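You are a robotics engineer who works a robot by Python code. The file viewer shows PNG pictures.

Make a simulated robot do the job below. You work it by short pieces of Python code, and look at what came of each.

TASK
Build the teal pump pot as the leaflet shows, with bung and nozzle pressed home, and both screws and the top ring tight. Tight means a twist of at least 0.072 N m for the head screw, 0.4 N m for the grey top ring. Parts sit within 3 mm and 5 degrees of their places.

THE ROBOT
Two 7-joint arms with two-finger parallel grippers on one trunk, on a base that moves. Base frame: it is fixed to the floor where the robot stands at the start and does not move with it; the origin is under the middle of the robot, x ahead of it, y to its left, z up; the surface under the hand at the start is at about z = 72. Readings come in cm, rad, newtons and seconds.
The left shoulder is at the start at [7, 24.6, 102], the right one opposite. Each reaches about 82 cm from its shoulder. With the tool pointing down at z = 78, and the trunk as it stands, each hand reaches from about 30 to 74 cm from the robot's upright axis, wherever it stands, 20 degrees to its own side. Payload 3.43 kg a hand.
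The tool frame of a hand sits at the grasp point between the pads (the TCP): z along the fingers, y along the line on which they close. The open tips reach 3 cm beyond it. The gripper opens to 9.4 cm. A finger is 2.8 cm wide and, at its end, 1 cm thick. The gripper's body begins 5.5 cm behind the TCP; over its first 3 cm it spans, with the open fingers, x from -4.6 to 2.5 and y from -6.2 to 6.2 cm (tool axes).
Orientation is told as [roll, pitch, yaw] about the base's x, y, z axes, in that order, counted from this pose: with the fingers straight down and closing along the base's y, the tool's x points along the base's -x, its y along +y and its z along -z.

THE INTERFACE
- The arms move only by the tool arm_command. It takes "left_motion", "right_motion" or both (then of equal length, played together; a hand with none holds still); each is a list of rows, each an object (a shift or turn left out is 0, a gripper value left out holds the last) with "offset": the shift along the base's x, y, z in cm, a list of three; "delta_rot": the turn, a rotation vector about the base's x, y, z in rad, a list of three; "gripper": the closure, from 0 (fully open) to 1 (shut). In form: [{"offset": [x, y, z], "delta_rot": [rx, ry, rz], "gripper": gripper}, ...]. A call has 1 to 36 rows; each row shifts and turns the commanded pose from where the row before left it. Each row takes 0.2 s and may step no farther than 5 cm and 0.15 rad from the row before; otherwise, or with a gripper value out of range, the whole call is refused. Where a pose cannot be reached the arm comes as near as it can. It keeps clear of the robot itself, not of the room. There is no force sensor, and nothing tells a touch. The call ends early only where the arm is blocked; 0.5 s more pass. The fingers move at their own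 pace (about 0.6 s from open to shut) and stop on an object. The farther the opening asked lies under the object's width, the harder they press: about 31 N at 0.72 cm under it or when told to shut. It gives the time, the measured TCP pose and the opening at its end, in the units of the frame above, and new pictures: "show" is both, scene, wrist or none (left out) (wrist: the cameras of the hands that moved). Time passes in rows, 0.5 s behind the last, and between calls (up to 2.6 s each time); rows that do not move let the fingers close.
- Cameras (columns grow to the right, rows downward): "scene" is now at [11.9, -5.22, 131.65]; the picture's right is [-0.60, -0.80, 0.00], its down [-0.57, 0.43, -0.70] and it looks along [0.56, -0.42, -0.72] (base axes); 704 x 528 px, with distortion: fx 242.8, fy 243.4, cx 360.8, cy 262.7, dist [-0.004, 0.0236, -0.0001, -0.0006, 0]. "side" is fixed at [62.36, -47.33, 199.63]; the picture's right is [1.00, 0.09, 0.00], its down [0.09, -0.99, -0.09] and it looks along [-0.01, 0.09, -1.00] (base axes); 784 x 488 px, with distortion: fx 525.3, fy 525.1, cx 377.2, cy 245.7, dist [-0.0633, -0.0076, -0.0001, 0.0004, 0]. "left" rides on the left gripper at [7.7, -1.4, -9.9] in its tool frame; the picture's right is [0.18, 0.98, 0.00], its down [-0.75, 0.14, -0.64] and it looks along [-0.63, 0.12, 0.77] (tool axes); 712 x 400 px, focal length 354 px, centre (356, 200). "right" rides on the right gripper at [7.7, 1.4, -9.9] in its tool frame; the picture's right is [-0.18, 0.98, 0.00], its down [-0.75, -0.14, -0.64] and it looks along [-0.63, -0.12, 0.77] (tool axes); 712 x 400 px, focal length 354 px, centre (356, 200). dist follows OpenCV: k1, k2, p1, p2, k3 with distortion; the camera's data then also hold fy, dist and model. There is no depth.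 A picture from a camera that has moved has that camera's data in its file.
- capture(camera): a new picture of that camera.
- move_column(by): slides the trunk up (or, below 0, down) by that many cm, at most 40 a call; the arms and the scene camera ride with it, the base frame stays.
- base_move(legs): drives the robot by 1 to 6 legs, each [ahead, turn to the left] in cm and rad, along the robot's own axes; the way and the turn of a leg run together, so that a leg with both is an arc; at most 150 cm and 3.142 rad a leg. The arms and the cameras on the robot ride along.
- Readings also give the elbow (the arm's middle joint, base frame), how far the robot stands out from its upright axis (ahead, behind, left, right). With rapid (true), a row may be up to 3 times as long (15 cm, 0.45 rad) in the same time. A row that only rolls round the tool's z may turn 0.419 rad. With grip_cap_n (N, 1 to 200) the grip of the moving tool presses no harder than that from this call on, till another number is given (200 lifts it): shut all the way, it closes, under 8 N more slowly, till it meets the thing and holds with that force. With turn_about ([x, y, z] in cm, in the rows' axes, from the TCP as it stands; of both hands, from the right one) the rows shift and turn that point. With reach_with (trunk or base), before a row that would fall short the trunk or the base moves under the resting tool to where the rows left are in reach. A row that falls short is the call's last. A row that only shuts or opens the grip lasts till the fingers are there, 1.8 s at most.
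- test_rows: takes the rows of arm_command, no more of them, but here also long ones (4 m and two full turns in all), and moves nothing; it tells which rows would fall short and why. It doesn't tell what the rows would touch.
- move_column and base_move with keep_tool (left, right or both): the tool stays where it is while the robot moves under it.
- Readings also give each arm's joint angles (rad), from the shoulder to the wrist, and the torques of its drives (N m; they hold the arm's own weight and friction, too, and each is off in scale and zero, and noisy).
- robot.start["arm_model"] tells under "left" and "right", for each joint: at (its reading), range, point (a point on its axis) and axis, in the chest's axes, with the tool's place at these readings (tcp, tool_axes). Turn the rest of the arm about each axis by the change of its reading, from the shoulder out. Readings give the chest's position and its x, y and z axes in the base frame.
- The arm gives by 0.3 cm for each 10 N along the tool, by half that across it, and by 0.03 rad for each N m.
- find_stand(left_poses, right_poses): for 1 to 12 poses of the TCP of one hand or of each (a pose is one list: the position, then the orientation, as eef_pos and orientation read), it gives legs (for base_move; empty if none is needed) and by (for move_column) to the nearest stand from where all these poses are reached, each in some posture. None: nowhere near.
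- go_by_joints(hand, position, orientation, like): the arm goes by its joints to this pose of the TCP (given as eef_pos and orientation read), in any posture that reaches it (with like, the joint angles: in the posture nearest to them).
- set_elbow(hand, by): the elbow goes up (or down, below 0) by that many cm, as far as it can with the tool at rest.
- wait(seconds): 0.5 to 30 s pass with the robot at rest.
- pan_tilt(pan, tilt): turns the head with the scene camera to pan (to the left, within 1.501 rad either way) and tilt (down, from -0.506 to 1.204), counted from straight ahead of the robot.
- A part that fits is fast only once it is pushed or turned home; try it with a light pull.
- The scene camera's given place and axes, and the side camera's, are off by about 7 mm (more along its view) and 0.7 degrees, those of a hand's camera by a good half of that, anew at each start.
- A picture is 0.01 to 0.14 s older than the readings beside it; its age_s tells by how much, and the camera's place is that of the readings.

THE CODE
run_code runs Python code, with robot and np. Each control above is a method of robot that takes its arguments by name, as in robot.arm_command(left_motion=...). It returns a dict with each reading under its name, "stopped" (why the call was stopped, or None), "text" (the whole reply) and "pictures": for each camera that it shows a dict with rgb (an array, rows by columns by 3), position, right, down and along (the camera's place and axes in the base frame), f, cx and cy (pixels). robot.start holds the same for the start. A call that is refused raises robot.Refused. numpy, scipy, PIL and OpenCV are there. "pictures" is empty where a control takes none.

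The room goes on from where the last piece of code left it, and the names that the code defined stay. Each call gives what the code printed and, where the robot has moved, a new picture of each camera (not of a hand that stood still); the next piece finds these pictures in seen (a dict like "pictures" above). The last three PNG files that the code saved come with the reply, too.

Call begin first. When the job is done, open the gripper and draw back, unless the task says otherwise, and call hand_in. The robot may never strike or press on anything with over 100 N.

Request:
begin()

```text
The code runs in /workdir/runs/start0.
time_s: 0.0
left_eef_pos: [42.34, -1.71, 110.04]
left_orientation: [0.0, 0.0, 0.0]
left_grip_width: 9.4
left_joint angles: [2.875, -0.094, 0.703, 1.395, 0.456, -1.791, 1.271]
left_joint torques: [10.67, 5.9, 0.49, -7.67, -0.08, 0.0, 0.05]
left_elbow: [16.69, 20.23, 128.85]
right_eef_pos: [36.56, -47.46, 115.58]
right_orientation: [0.001, -0.001, -0.001]
right_grip_width: 9.42
right_joint angles: [2.96, -0.136, -0.874, 1.51, 0.876, -1.977, -0.201]
right_joint torques: [7.44, -3.86, -3.4, -7.14, -0.03, 0.0, -0.07]
right_elbow: [14.34, -22.96, 130.08]
trunk travel left (down, up): [-60.0, 24.0]
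robot x, y, heading: [0.08, 0.43, 0.004]
stands out: [47.9, 27.2, 30.9, 53.7]
chest position: [0.07, -0.01, 102.04]
chest axes: [[1.0, 0.0, -0.0001], [0.0, 1.0, 0.0001], [0.0001, -0.0001, 1.0]]
head pan, tilt: [-0.648, 0.801]
at 0 s; pictures: scene, right, left, side
```

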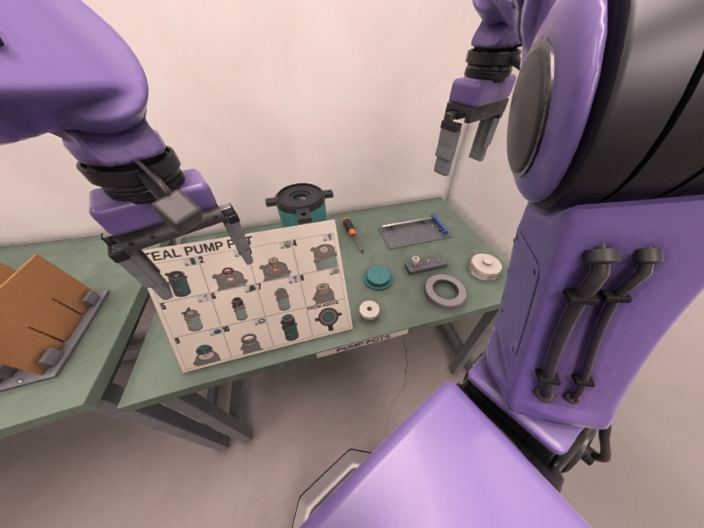

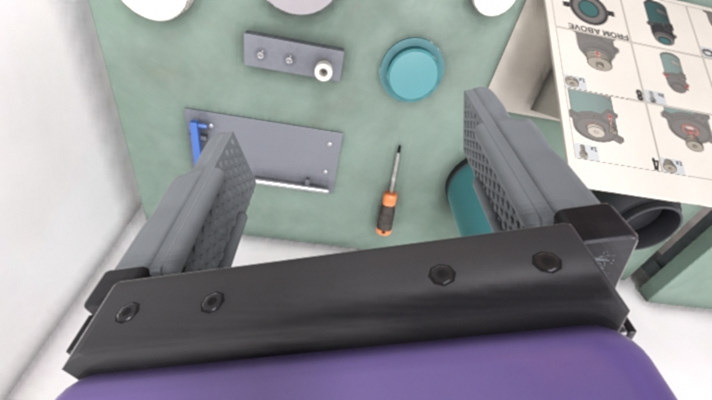

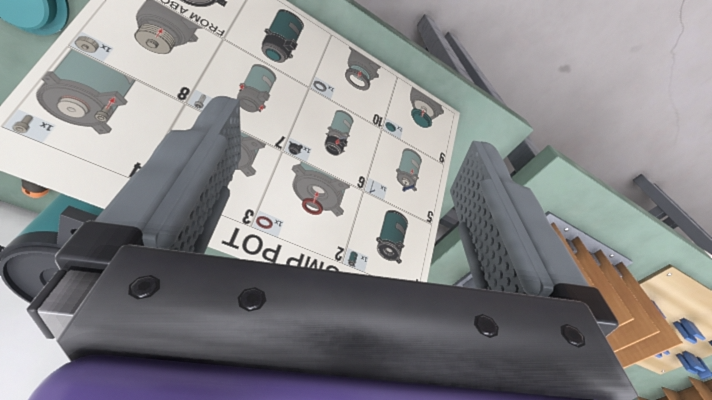

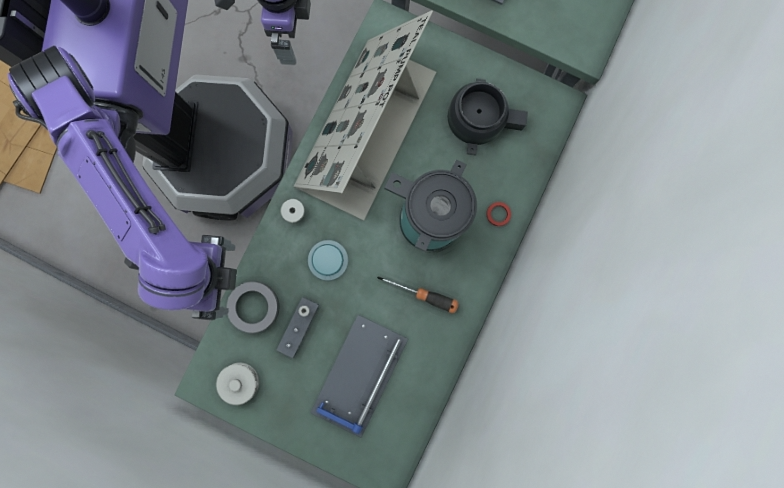

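```python
from PIL import Image
import cv2, json
s=robot.start
print(s.keys())
for k,v in s['pictures'].items():
    print(k,{a:(b if a!='rgb' else b.shape) for a,b in v.items()})
print(s['arm_model'])
def crop(p,box,sc,name):
    im=Image.fromarray(p['rgb'] if isinstance(p,dict) else p).crop(box)
    im=im.resize((int(im.width*sc),int(im.height*sc)),Image.LANCZOS); im.save(name)
crop(s['pictures']['scene'],(130,170,520,390),4,'a.png')
crop(s['pictures']['side'],(170,0,600,488),2.6,'b.png')
```

```text
dict_keys(['stopped', 'text', 'time_s', 'left_eef_pos', 'left_orientation', 'left_grip_width', 'left_joint angles', 'left_joint torques', 'left_elbow', 'right_eef_pos', 'right_orientation', 'right_grip_width', 'right_joint angles', 'right_joint torques', 'right_elbow', 'trunk travel left (down, up)', 'robot x, y, heading', 'stands out', 'chest position', 'chest axes', 'head pan, tilt', 'pictures', 'arm_model'])
scene {'position': array([ 11.9 ,  -5.22, 131.65]), 'right': array([-0.603 , -0.7977,  0.    ]), 'down': array([-0.5726,  0.4329, -0.6963]), 'along': array([ 0.5554, -0.4198, -0.7178]), 'f': 242.8, 'cx': 360.8, 'cy': 262.7, 'fy': 243.4, 'dist': array([-0.004 ,  0.0236, -0.0001, -0.0006,  0.    ]), 'model': 'radial', 'age_s': 0.043, 'rgb': (528, 704, 3)}
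right {'position': array([ 28.99, -46.17, 125.49]), 'right': array([1.855e-01, 9.826e-01, 1.000e-04]), 'down': array([ 0.7536, -0.1423,  0.6417]), 'along': array([ 0.6306, -0.119 , -0.7669]), 'f': 354.3, 'cx': 356.0, 'cy': 200.0, 'age_s': 0.029, 'rgb': (400, 712, 3)}
left {'position': array([ 34.51,  -3.2 , 120.  ]), 'right': array([-0.1849,  0.9828,  0.    ]), 'down': array([0.7528, 0.1416, 0.6429]), 'along': array([ 0.6318,  0.1189, -0.766 ]), 'f': 354.3, 'cx': 356.0, 'cy': 200.0, 'age_s': 0.03, 'rgb': (400, 712, 3)}
side {'position': array([ 62.36, -47.33, 199.63]), 'right': array([0.9961, 0.0879, 0.    ]), 'down': array([ 0.0876, -0.9923, -0.0879]), 'along': array([-0.0077,  0.0875, -0.9961]), 'f': 525.3, 'cx': 377.2, 'cy': 245.7, 'fy': 525.1, 'dist': array([-0.0633, -0.0076, -0.0001,  0.0004,  0.    ]), 'model': 'radial', 'age_s': 0.023, 'rgb': (488, 784, 3)}
{'left': {'at': [2.87526, -0.09355, 0.70407, 1.39487, 0.45553, -1.79001, 1.2699], 'range': [[-1.15192, 2.96706], [-0.40143, 2.56563], [-2.56563, 2.56563], [0.03491, 2.51327], [-2.86234, 2.86234], [-2.86234, 2.86234], [-3.00197, 3.00197]], 'point': [[6.99, 17.72, 0.01], [6.99, 24.64, 0.0], [9.26, 23.83, 8.35], [16.71, 20.03, 27.05], [25.17, 13.12, 29.06], [42.32, -1.68, 27.09], [42.32, -1.69, 21.59]], 'axis': [[0.0, -1.0, 0.0001], [-0.9648, 0.0, 0.2631], [-0.2619, 0.0934, -0.9606], [0.6433, 0.7588, -0.1017], [-0.7541, 0.651, 0.0866], [-0.8272, -0.2565, 0.4999], [-0.0004, 0.0004, 1.0]], 'slides': [False, False, False, False, False, False, False], 'tcp': [42.33, -1.69, 8.09], 'tool_axes': [[-1.0, -0.0001, -0.0004], [-0.0001, 1.0, -0.0004], [0.0004, -0.0004, -1.0]]}, 'right': {'at': [2.96008, -0.13683, -0.87476, 1.50971, 0.87633, -1.97728, -0.20019], 'range': [[-1.15192, 2.96706], [-0.40143, 2.56563], [-2.56563, 2.56563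], [0.03491, 2.51327], [-2.86234, 2.86234], [-2.86234, 2.86234], [-3.00197, 3.00197]], 'point': [[6.99, -17.69, 0.01], [6.99, -24.61, 0.01], [8.54, -23.43, 8.47], [14.09, -22.92, 28.19], [21.56, -30.41, 31.57], [36.55, -47.47, 32.64], [36.56, -47.48, 27.14]], 'axis': [[0.0, -1.0, 0.0001], [0.9836, 0.0, -0.1804], [0.1787, 0.1365, 0.9744], [0.739, 0.6352, -0.2245], [0.6593, -0.7504, 0.0469], [-0.172, -0.8489, -0.4998], [0.0003, -0.0005, -1.0]], 'slides': [False, False, False, False, False, False, False], 'tcp': [36.56, -47.48, 13.64], 'tool_axes': [[-1.0, -0.0001, -0.0003], [-0.0001, 1.0, -0.0005], [0.0003, -0.0005, -1.0]]}}
at 0 s; pictures: a.png, b.png
```

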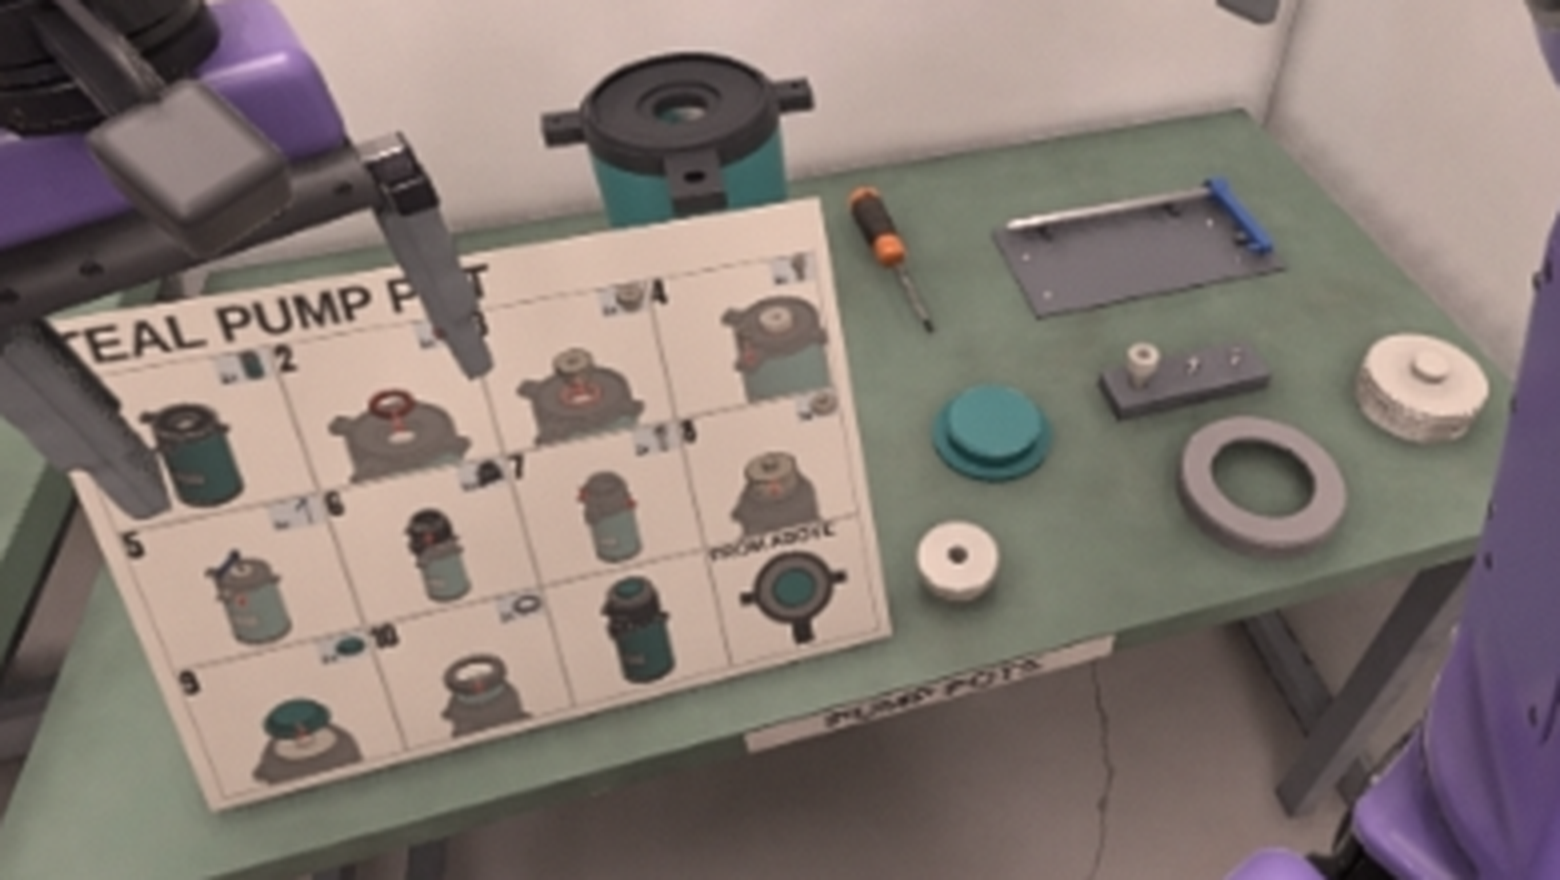

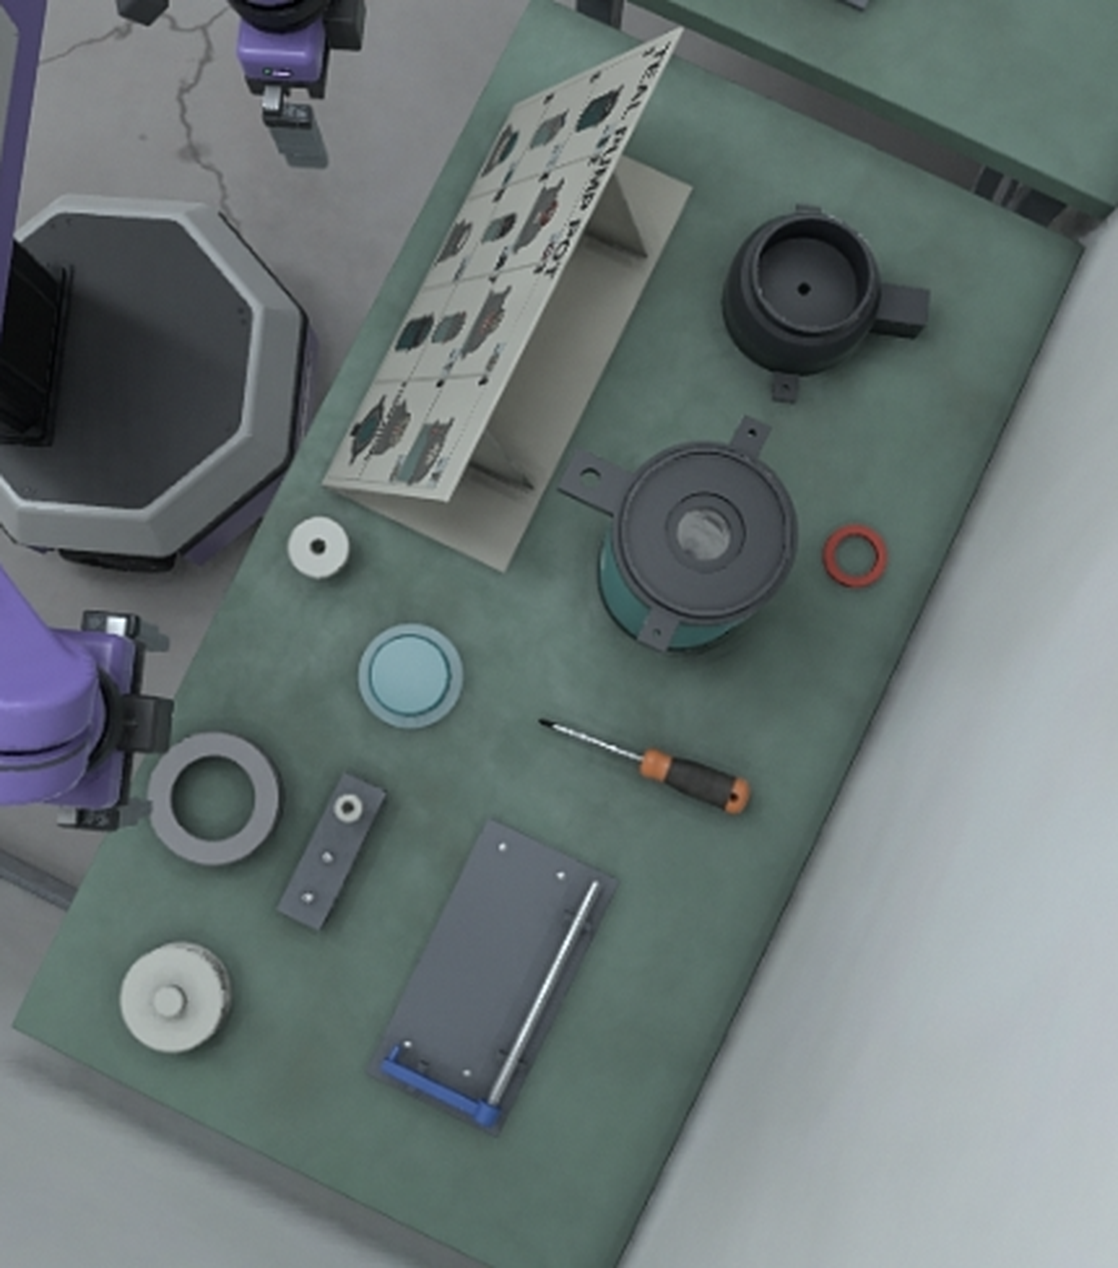

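```python
from scipy.spatial.transform import Rotation as Rot
np.set_printoptions(precision=3,suppress=True,linewidth=150)
def camK(p):
    return np.array([[p['f'],0,p['cx']],[0,p.get('fy',p['f']),p['cy']],[0,0,1.]]), np.array(p.get('dist',np.zeros(5)),float)
def camR(p): return np.stack([p['right'],p['down'],p['along']],1)
def ray(p,uv):
    K,d=camK(p)
    x=cv2.undistortPoints(np.array(uv,float).reshape(-1,1,2),K,d).reshape(-1,2)
    v=np.c_[x,np.ones(len(x))]@camR(p).T
    v/=np.linalg.norm(v,axis=1,keepdims=True)
    return v if np.ndim(uv)>1 else v[0]
def onz(p,uv,z):
    v=ray(p,uv); o=np.array(p['position'],float)
    t=(z-o[2])/v[...,2]
    return o+v*np.asarray(t)[...,None]
def proj(p,X):
    K,d=camK(p)
    Xc=(np.array(X,float).reshape(-1,3)-p['position'])@camR(p)
    u,_=cv2.projectPoints(Xc,np.zeros(3),np.zeros(3),K,d)
    u=u.reshape(-1,2)
    return u if np.ndim(X)>1 else u[0]
def tri(*obs):
    A=np.zeros((3,3));b=np.zeros(3)
    for p,uv in obs:
        v=ray(p,uv);M=np.eye(3)-np.outer(v,v);A+=M;b+=M@p['position']
    X=np.linalg.solve(A,b)
    return X,[np.round(proj(p,X)-uv,1) for p,uv in obs]
R0=np.diag([-1.,1,-1])
def o2R(o): return Rot.from_euler('xyz',o).as_matrix()@R0
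def R2o(R): return Rot.from_matrix(R@R0.T).as_euler('xyz')
sd=s['pictures']['side']; sc=s['pictures']['scene']
def sb(x,y): return (170+x/2.6,y/2.6)
def sa(x,y): return (130+x/4,170+y/4)
for n,a,b in [('bung',(957,553),(318,546)),('cap',(993,420),(410,675)),('ring',(1262,478),(213,798)),('wheel',(1428,366),(168,1000)),('nozz',(1143,353),(347,807)),('pot',(678,102),(705,530)),('lugB',(695,176),(590,473)),('sdtip',(930,330),(540,720)),('leafTR',(820,198),(448,500)),('leafBR',(890,634),(322,485)),('leafBL',(215,808),(515,103))]:
    print(n,tri((sc,sa(*a)),(sd,sb(*b))))
for n,b in [('tabFR',(14,1025)),('tabFL',(535,0)),('tabBL',(1085,243)),('tabB',(620,1260)),('red',(855,555)),('head',(800,300))]:
    print(n,onz(sd,sb(*b),72))
```

```text
bung (array([ 40.357, -29.627,  75.164]), [array([-0.,  0.]), array([-0.,  0.])])
cap (array([ 49.683, -40.688,  72.861]), [array([-0.3,  0. ]), array([-0.3,  0.3])])
ring (array([ 32.695, -53.534,  72.767]), [array([0.4, 0. ]), array([ 0.5, -0.2])])
wheel (array([ 31.127, -71.843,  74.959]), [array([0.9, 0. ]), array([ 1.1, -0.5])])
nozz (array([ 45.611, -53.096,  76.22 ]), [array([0.2, 0. ]), array([ 0.2, -0.1])])
pot (array([ 73.507, -28.84 ,  94.443]), [array([-1.5, -0.1]), array([-1.1,  1.8])])
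lugB (array([ 64.157, -25.249,  94.661]), [array([-1.9, -0.1]), array([-1.3,  2.1])])
sdtip (array([ 62.087, -43.771,  71.655]), [array([-0.3, -0. ]), array([-0.3,  0.4])])
leafTR (array([ 53.613, -28.689,  97.453]), [array([-1.3, -0.1]), array([-1. ,  1.3])])
leafBR (array([ 39.587, -23.329,  72.088]), [array([-0.,  0.]), array([0., 0.])])
leafBL (array([54.358, 15.321, 72.755]), [array([-3.1,  0.7]), array([-0.6,  2.3])])
tabFR [ 15.949 -76.32   72.   ]
tabFL [55.388 27.346 72.   ]
tabBL [111.205   7.339  72.   ]
tabB [ 73.781 -92.289  72.   ]
red [ 90.491 -25.551  72.   ]
head [83.601 -1.187 72.   ]
at 0 s; pictures: none, as the robot has not moved
```

```python
last=dict(s)
def upd(r):
    for k,v in r.items():
        if k not in('pictures',): last[k]=v
    if r.get('stopped'): print('STOPPED:',r['stopped'])
    return r
def pose(h): return np.array(last[h+'_eef_pos'],float), o2R(last[h+'_orientation'])
def Rz(a): return Rot.from_rotvec([0,0,a]).as_matrix()
def Ry(a): return Rot.from_rotvec([0,a,0]).as_matrix()
def Rx(a): return Rot.from_rotvec([a,0,0]).as_matrix()
def mkrows(p0,Ra,p1,Rb,step=4.0,rstep=0.13,grip=None,n=None):
    d=np.array(p1,float)-p0; rv=Rot.from_matrix(Rb@Ra.T).as_rotvec()
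    if n is None: n=max(1,int(np.ceil(max(np.linalg.norm(d)/step,np.linalg.norm(rv)/rstep))))
    rows=[{'offset':(d/n).tolist(),'delta_rot':(rv/n).tolist()} for i in range(n)]
    if grip is not None:
        for r in rows: r['gripper']=float(grip)
    return rows
def st(h):
    print(h,np.array(last[h+'_eef_pos']),np.array(last[h+'_orientation']),'w',last[h+'_grip_width'],'q',np.array(last[h+'_joint angles']),'t',last['time_s'])
def play(h,rows,show='none',**kw):
    r=None
    for i in range(0,len(rows),36):
        r=upd(robot.arm_command(**{h+'_motion':rows[i:i+36]},show=show if i+36>=len(rows) else 'none',**kw))
        if r.get('stopped'): break
    return r
def mv(h,p=None,R=None,step=4.0,rstep=0.13,grip=None,show='none',n=None,**kw):
    p0,Ra=pose(h)
    if p is None:p=p0
    if R is None:R=Ra
    return play(h,mkrows(p0,Ra,p,R,step,rstep,grip,n),show,**kw)
def test(h,p,R):
    p0,Ra=pose(h)
    return robot.test_rows(**{h+'_motion':mkrows(p0,Ra,p,R)})['text']
def cap(c): 
    r=robot.capture(camera=c); return r['pictures'][c]
TH=-0.364
tn=np.array([np.cos(TH),np.sin(TH),0]); tl=np.array([-np.sin(TH),np.cos(TH),0])
BR=np.array([39.6,-23.3,72.1]); up=np.array([14,-5.4,25.4]); up/=np.linalg.norm(up)
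nrm=np.cross(up,tl); print(nrm)
camoff={'left':np.array([7.7,-1.4,-9.9]),'right':np.array([7.7,1.4,-9.9])}
R=Rz(TH)@Ry(-0.6)@R0
def leafpose(u,v,d): 
    return BR+tl*u+up*v+nrm*d-R@camoff['left']
for u,v in[(30,16),(10,16)]:
    print(leafpose(u,v,22), test('left',leafpose(u,v,22),R))
```

```text
[-0.805  0.307  0.509]
[51.834  5.605 93.243] every row is in reach
[ 44.713 -13.085  93.243] every row is in reach
at 0 s; pictures: scene, side
```

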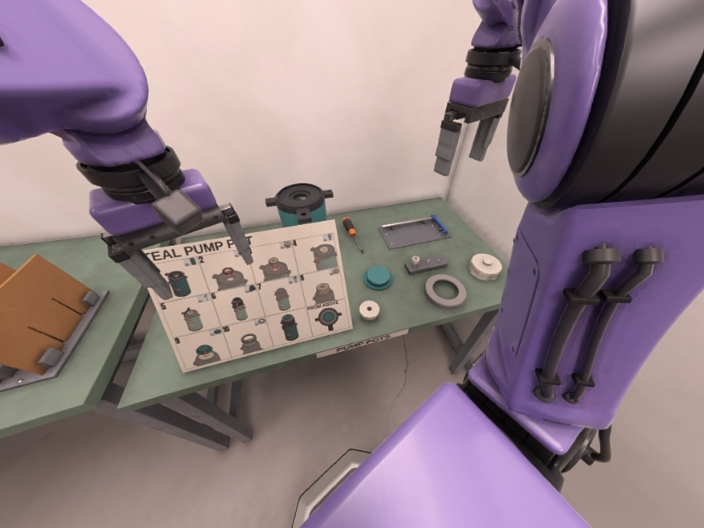

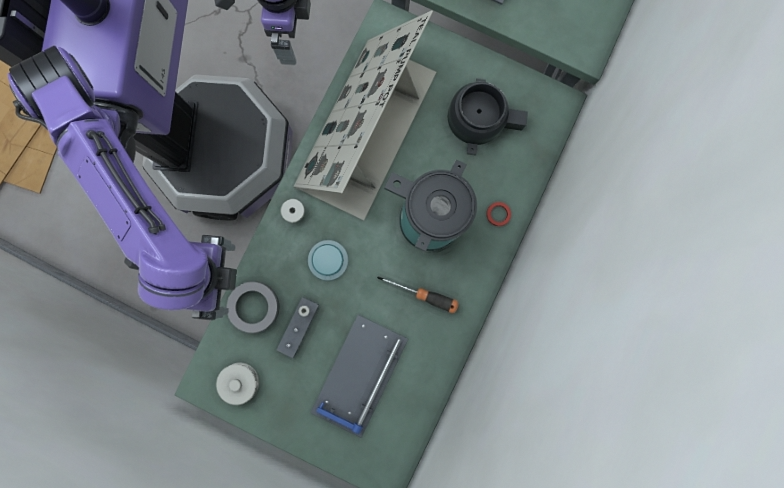

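```python
L={}
for u,v in[(20,22),(31,23),(10,23),(10,14),(31,14),(31,7),(10,7)]:
    r=mv('left',leafpose(u,v,21),R,show='wrist'); L[(u,v)]=r['pictures']['left']; st('left')
def rect(p,u0,u1,v0,v1,ppc=40):
    U,V=np.meshgrid(np.arange(u1,u0,-1/ppc),np.arange(v1,v0,-1/ppc))
    X=BR+U[...,None]*tl+V[...,None]*up
    Xc=(X-p['position'])@camR(p)
    mx=(p['f']*Xc[...,0]/Xc[...,2]+p['cx']).astype('f4');my=(p['f']*Xc[...,1]/Xc[...,2]+p['cy']).astype('f4')
    return cv2.remap(p['rgb'],mx,my,cv2.INTER_CUBIC)
Image.fromarray(rect(L[(31,23)],19,43,14,31,60)).save('a.png')
Image.fromarray(rect(L[(10,23)],-2,22,14,31,60)).save('b.png')
```

```text
left [51.89 -5.24 98.1 ] [ 0.004 -0.599 -0.368] w 9.4 q [ 2.74  -0.08   0.719  1.733 -0.548 -0.656  0.963] t 1.9
left [56.4   5.06 98.61] [-0.005 -0.597 -0.361] w 9.4 q [ 2.683  0.188  0.607  1.775 -0.635 -0.663  0.766] t 3.1
left [ 48.71 -14.64  98.7 ] [-0.003 -0.603 -0.358] w 9.4 q [ 2.658 -0.23   0.913  1.536 -0.606 -0.841  1.229] t 5.0
left [ 44.61 -13.07  90.93] [ 0.   -0.6  -0.37] w 9.4 q [ 2.609 -0.213  0.935  1.785 -0.991 -0.709  1.569] t 6.2
left [52.23  6.67 91.14] [-0.002 -0.599 -0.363] w 9.4 q [ 2.604  0.311  0.632  2.028 -1.204 -0.583  1.22 ] t 7.9
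left [48.48  7.81 84.98] [ 0.007 -0.603 -0.364] w 9.4 q [ 2.601  0.211  0.522  2.192 -1.726 -0.431  1.719] t 8.8
left [ 41.22 -11.76  85.07] [ 0.    -0.598 -0.365] w 9.4 q [ 2.524 -0.225  0.955  1.929 -1.333 -0.721  1.937] t 10.5
at 10 s; pictures: scene, left, side, a.png, b.png
```

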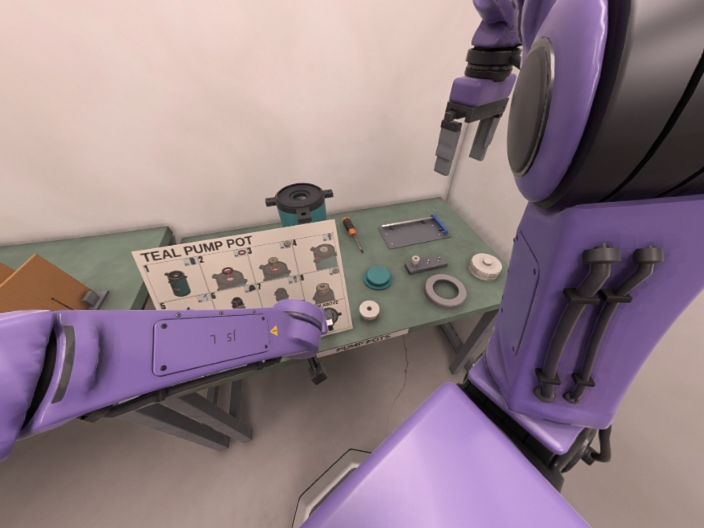

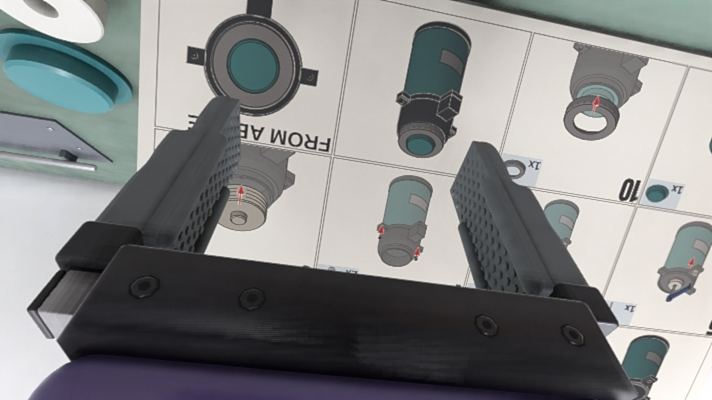

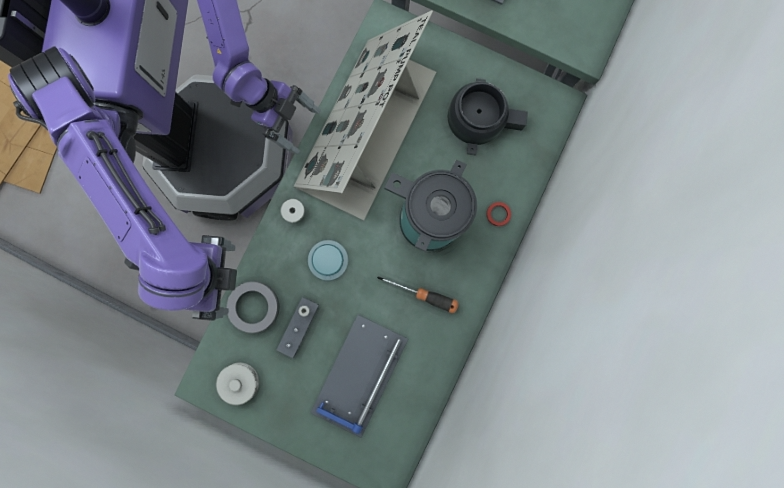

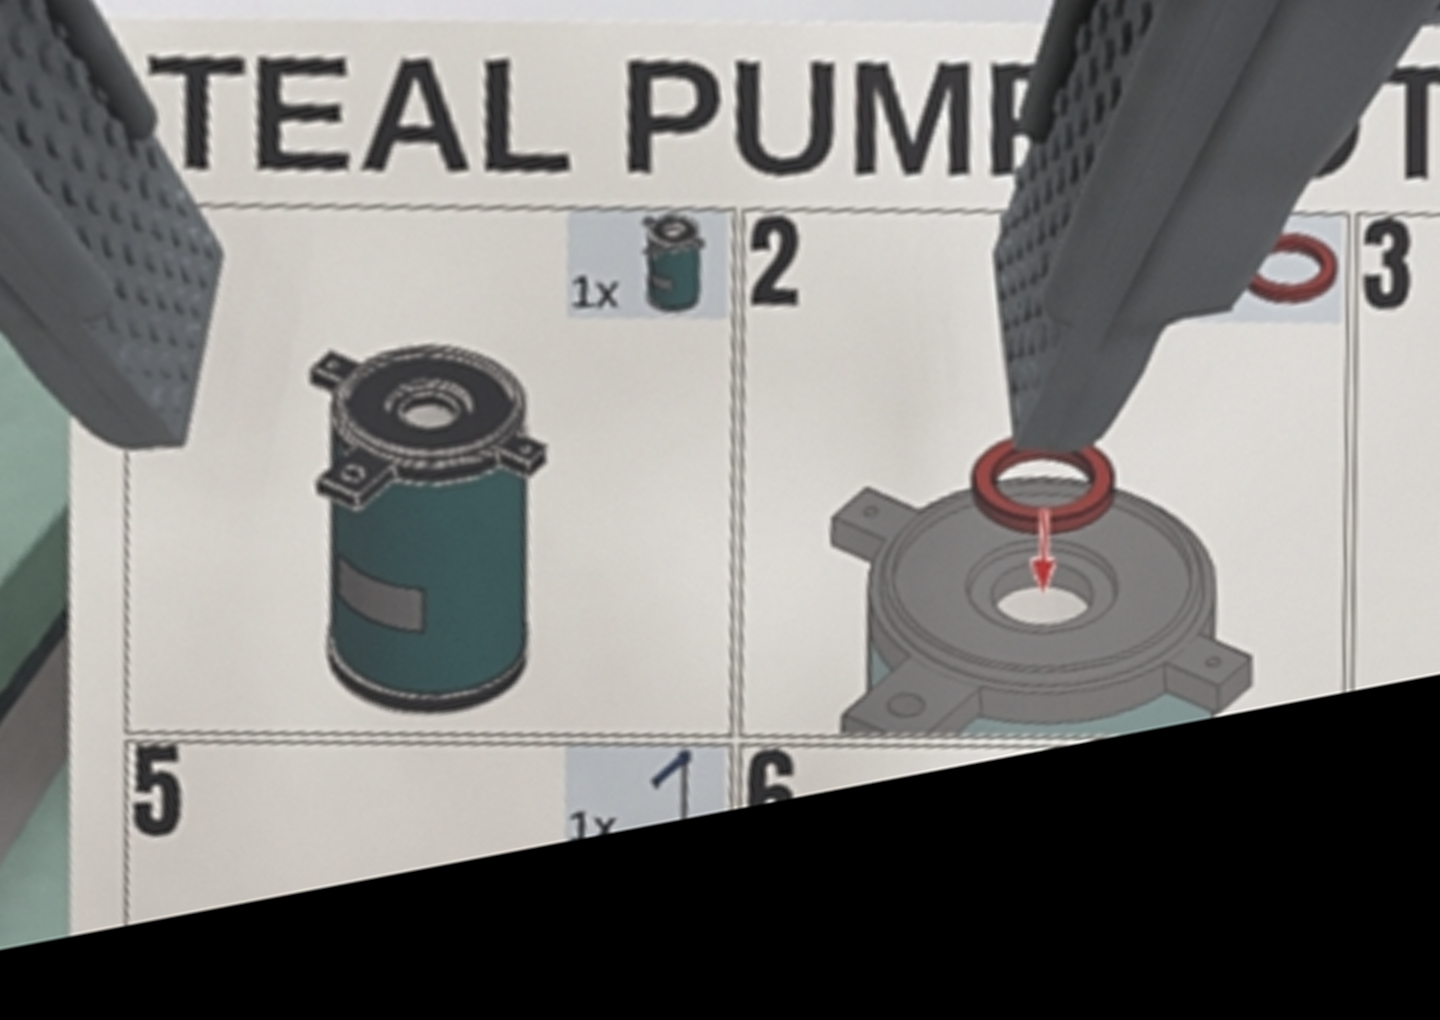

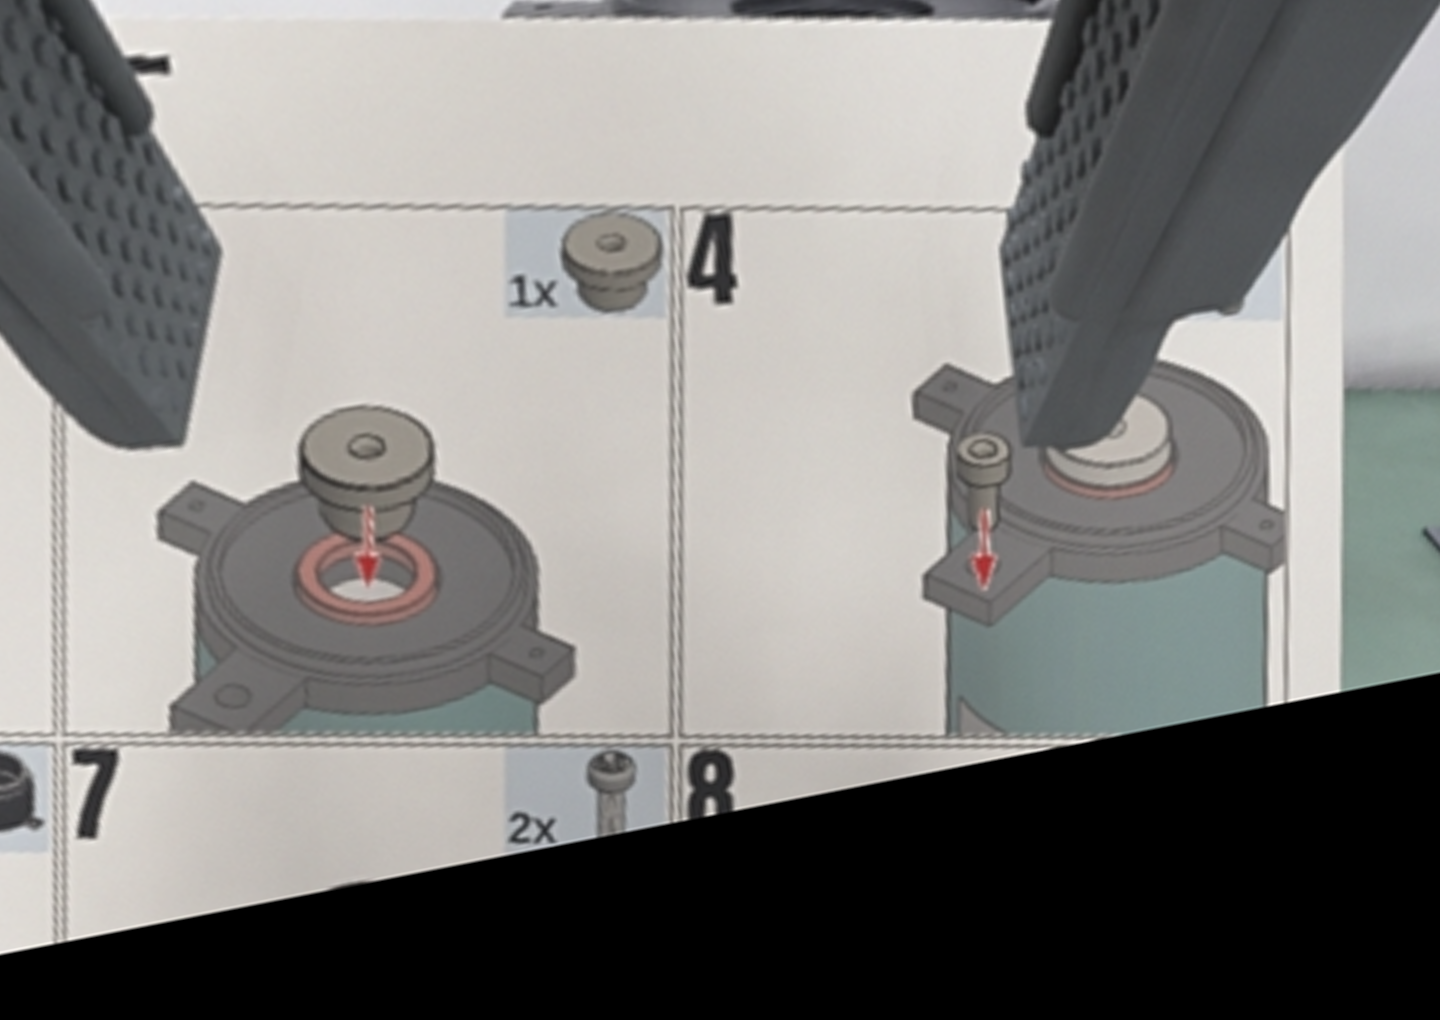

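```python
Image.fromarray(rect(L[(31,14)],19,43,7,20,65)).save('a.png')
Image.fromarray(rect(L[(10,14)],-2,22,7,20,65)).save('b.png')
Image.fromarray(np.vstack([rect(L[(31,7)],19,43,0,11,60),rect(L[(10,7)],-2,22,0,11,60)])).save('c.png')
```

```text
at 10 s; pictures: a.png, b.png, c.png
```

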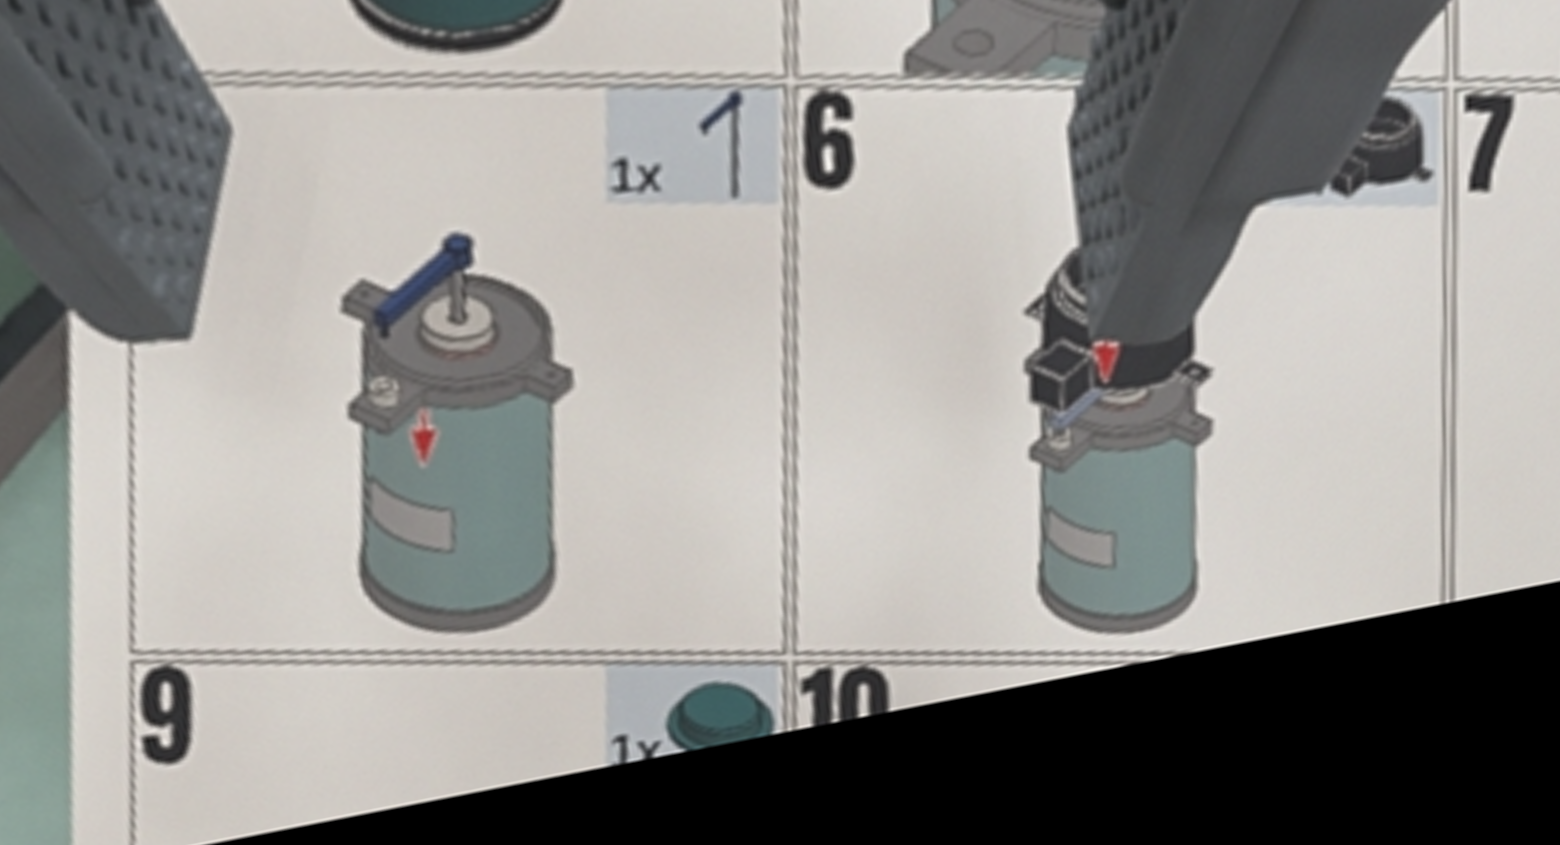

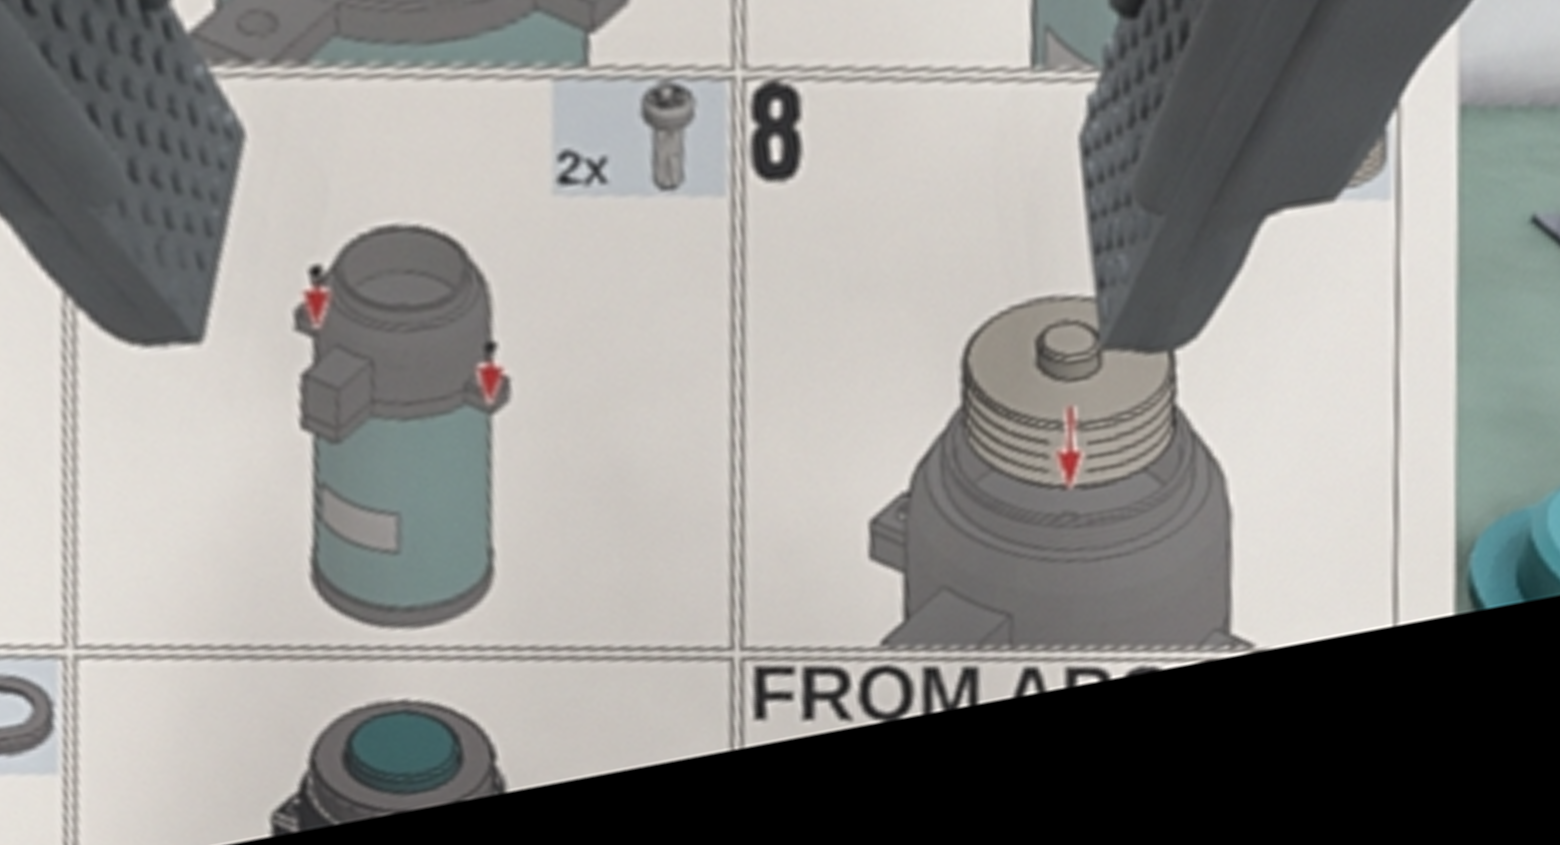

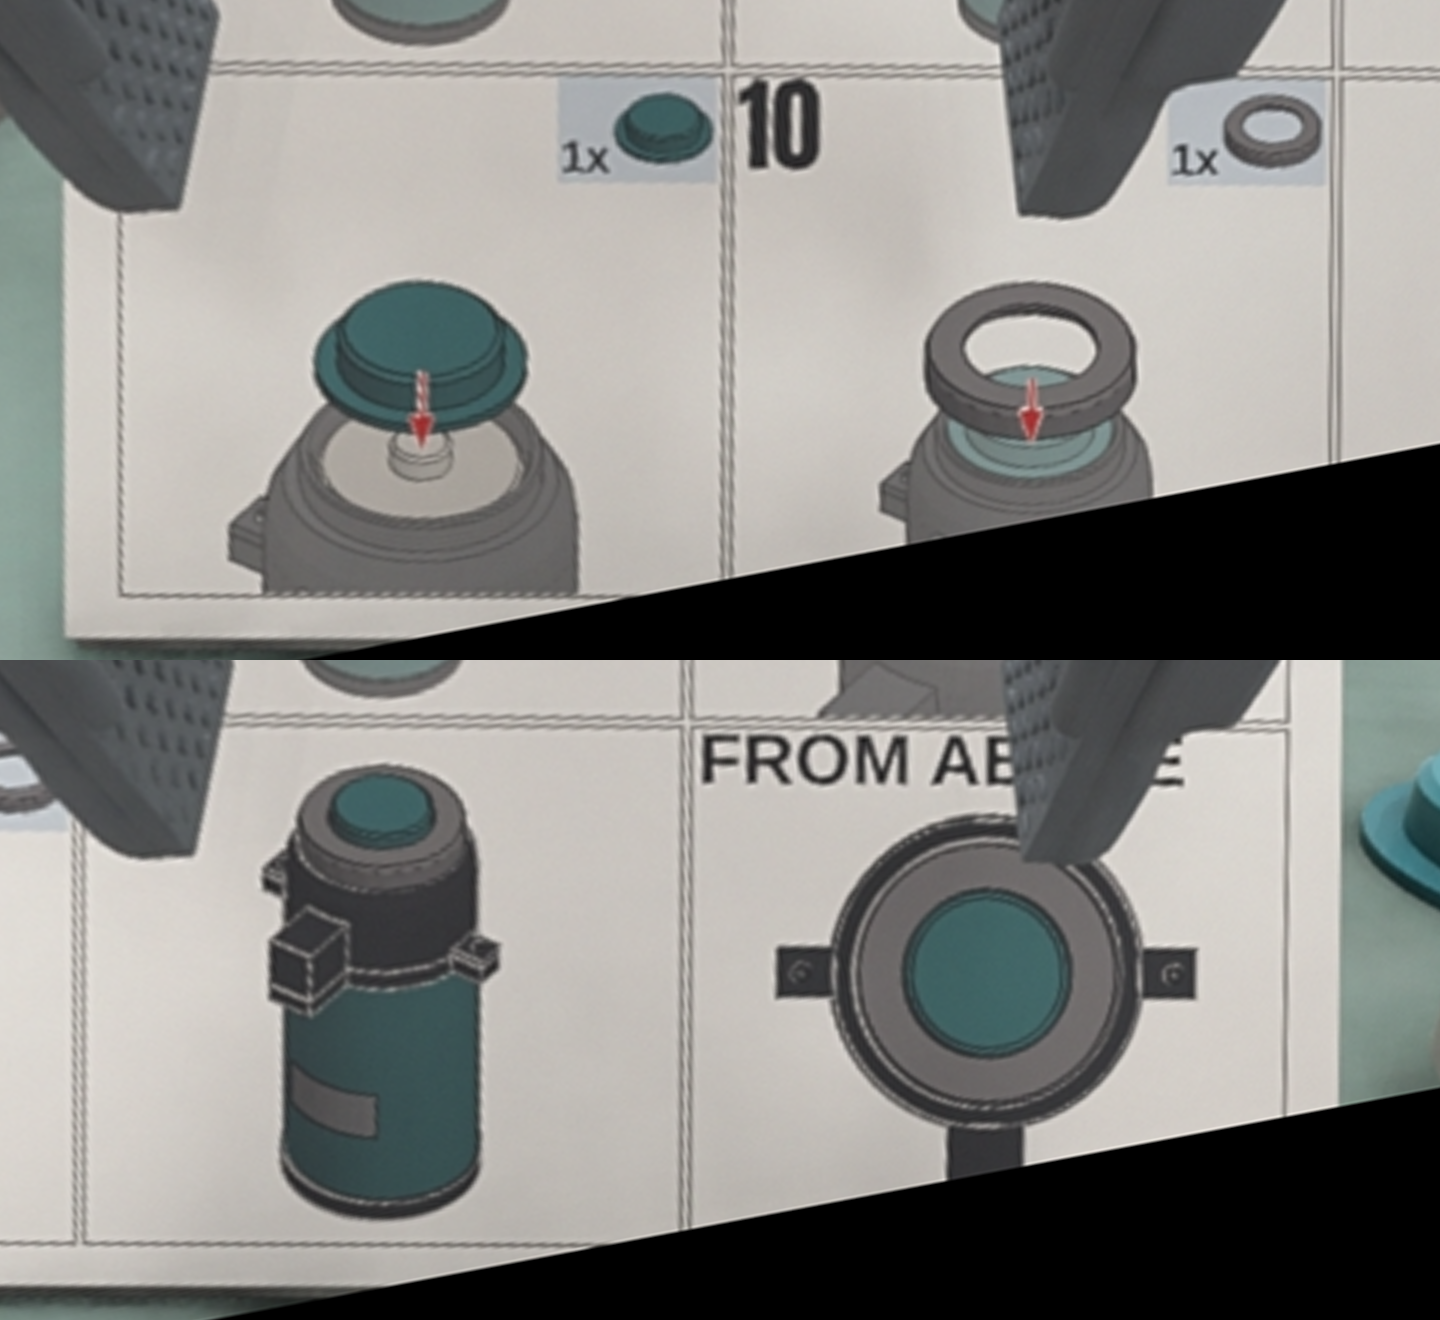

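```python
mv('left',[38,0,100],R)
mv('left',[38,18,112],R0); st('left')
r=upd(robot.pan_tilt(pan=-0.364,tilt=1.1))
print(r['text'])
```

```text
left [ 38.2   17.9  112.01] [-0.001 -0.002 -0.001] w 9.4 q [ 2.721  0.771  1.098  1.827  0.056 -2.217  1.733] t 13.7
time_s: 14.9
left_eef_pos: [38.21, 17.91, 112.01]
left_orientation: [0.001, -0.003, 0.003]
left_grip_width: 9.4
left_joint angles: [2.723, 0.77, 1.096, 1.827, 0.056, -2.218, 1.733]
left_joint torques: [10.04, -2.56, 5.28, -5.82, -0.08, 0.0, -0.01]
left_elbow: [17.48, 42.71, 122.28]
right_eef_pos: [36.58, -47.46, 115.56]
right_orientation: [0.001, -0.001, -0.001]
right_grip_width: 9.42
right_joint angles: [2.96, -0.136, -0.874, 1.511, 0.876, -1.974, -0.202]
right_joint torques: [7.43, -3.82, -3.24, -7.55, 0.02, -0.04, -0.07]
right_elbow: [14.27, -23.0, 130.13]
trunk travel left (down, up): [-60.0, 24.0]
robot x, y, heading: [0.08, 0.43, 0.004]
stands out: [43.5, 27.2, 50.5, 53.7]
chest position: [0.11, 0.07, 102.12]
chest axes: [[1.0, 0.0, -0.0001], [0.0, 1.0, 0.0001], [0.0001, -0.0001, 1.0]]
head pan, tilt: [-0.363, 1.098]
at 15 s; pictures: scene, left, side
```

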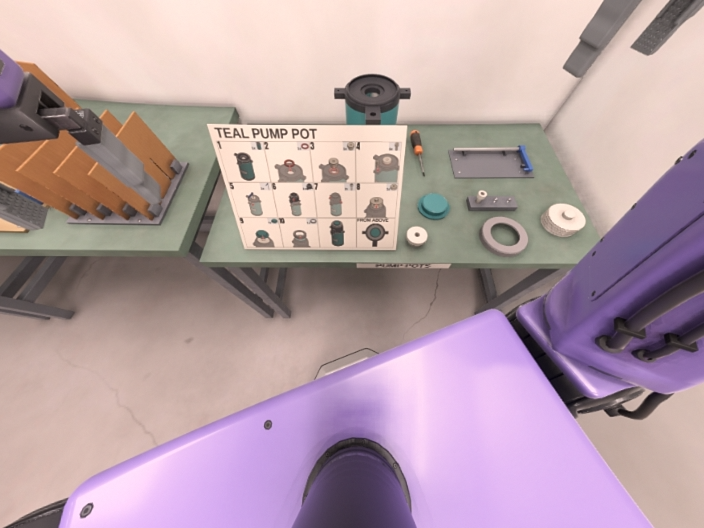

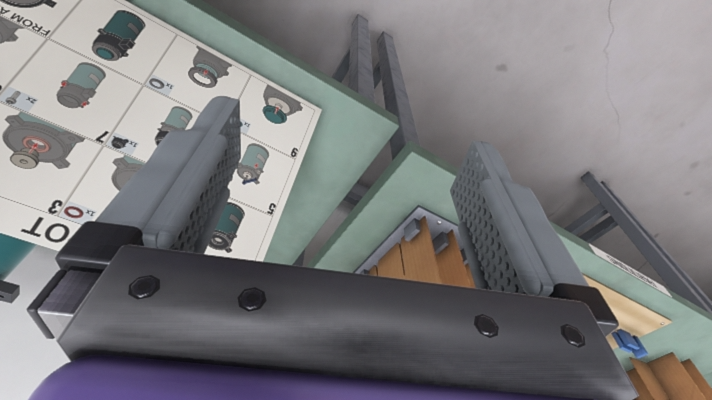

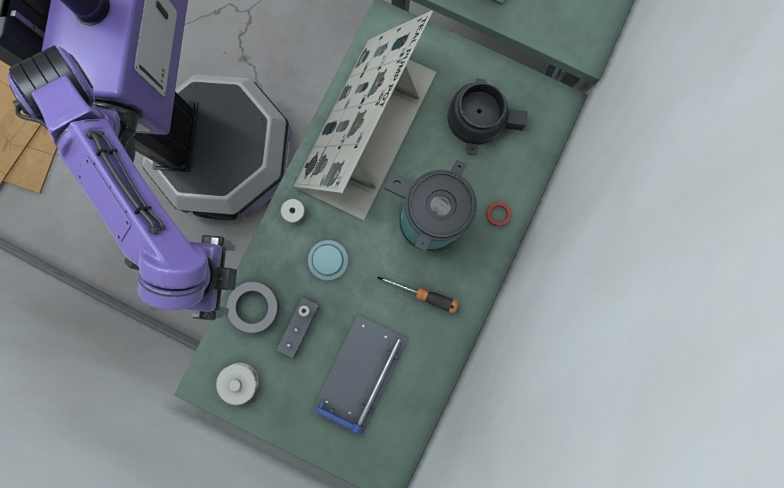

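```python
def ab(X): 
    X=np.array(X,float); return np.stack([X@tn,X@tl,X[...,2]],-1)
def W(a,b,z): return tn*a+tl*b+np.array([0,0,z])
print('right wall',ab(onz(sd,[[0,243],[195,348]],5)))
print('back table edge',ab(onz(sd,[[587,93],[408,485],[175,395]],72)))
print('trunk corner',onz(sd,(168,135),80),onz(sd,(168,135),90),'col',onz(sd,(190,170),25))
AM=s['arm_model']
def chestT():
    return np.array(last['chest position'],float), np.array(last['chest axes'],float).T
def fk(h,q,full=False):
    m=AM[h]; Rr=np.eye(3); t=np.zeros(3); pts=[];axs=[]
    for i in range(7):
        pt=Rr@np.array(m['point'][i])+t; ax=Rr@np.array(m['axis'][i]); ax/=np.linalg.norm(ax)
        pts.append(pt);axs.append(ax)
        Ri=Rot.from_rotvec(ax*(q[i]-m['at'][i])).as_matrix()
        Rr=Ri@Rr; t=Ri@(t-pt)+pt
    p=Rr@np.array(m['tcp'])+t; Rt=Rr@np.array(m['tool_axes']).T
    return (p,Rt,np.array(pts),np.array(axs)) if full else (p,Rt)
for h in('left','right'):
    p,Rt=fk(h,last[h+'_joint angles']); c,Rc=chestT(); print(h,Rc@p+c,R2o(Rc@Rt),last[h+'_eef_pos'],last[h+'_orientation'])
mv('right',[38,-25,115],R0); st('right')
r=upd(robot.move_column(by=10)); print(r['text'])
```

```text
right wall [[-64.156 -69.422   5.   ]
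 [ 23.634 -70.163   5.   ]]
back table edge [[101.186  46.526  72.   ]
 [101.744 -60.104  72.   ]
 [ 42.074 -65.848  72.   ]]
trunk corner [  9.876 -15.002  80.   ] [ 14.263 -17.704  90.   ] col [ -4.961 -11.752  25.   ]
left [ 38.093  17.979 112.145] [ 0.002 -0.002  0.001] [38.21, 17.91, 112.01] [0.001, -0.003, 0.003]
right [ 36.716 -47.414 115.683] [ 0.001 -0.002  0.001] [36.58, -47.46, 115.56] [0.001, -0.001, -0.001]
right [ 37.22 -40.79 115.28] [ 0.001 -0.001 -0.001] w 9.42 q [ 2.96  -0.346 -0.86   1.637  1.033 -2.016 -0.157] t 15.9
time_s: 17.7
left_eef_pos: [38.07, 18.04, 121.9]
left_orientation: [0.001, -0.003, 0.003]
left_grip_width: 9.4
left_joint angles: [2.716, 0.775, 1.105, 1.827, 0.056, -2.224, 1.742]
left_joint torques: [10.35, -3.28, 5.4, -5.76, 0.03, -0.02, 0.06]
left_elbow: [17.52, 43.0, 131.8]
right_eef_pos: [37.21, -40.68, 125.29]
right_orientation: [0.001, -0.001, -0.001]
right_grip_width: 9.42
right_joint angles: [2.96, -0.347, -0.86, 1.641, 1.031, -2.012, -0.161]
right_joint torques: [7.95, -0.35, -4.37, -7.33, 0.04, -0.08, -0.03]
right_elbow: [14.31, -17.08, 139.53]
trunk travel left (down, up): [-70.0, 14.0]
robot x, y, heading: [0.08, 0.43, 0.004]
stands out: [43.6, 27.2, 50.6, 46.8]
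chest position: [0.06, 0.14, 112.0]
chest axes: [[1.0, 0.0, -0.0003], [0.0, 1.0, -0.0002], [0.0003, 0.0002, 1.0]]
head pan, tilt: [-0.363, 1.098]
at 18 s; pictures: scene, right, left, side
```

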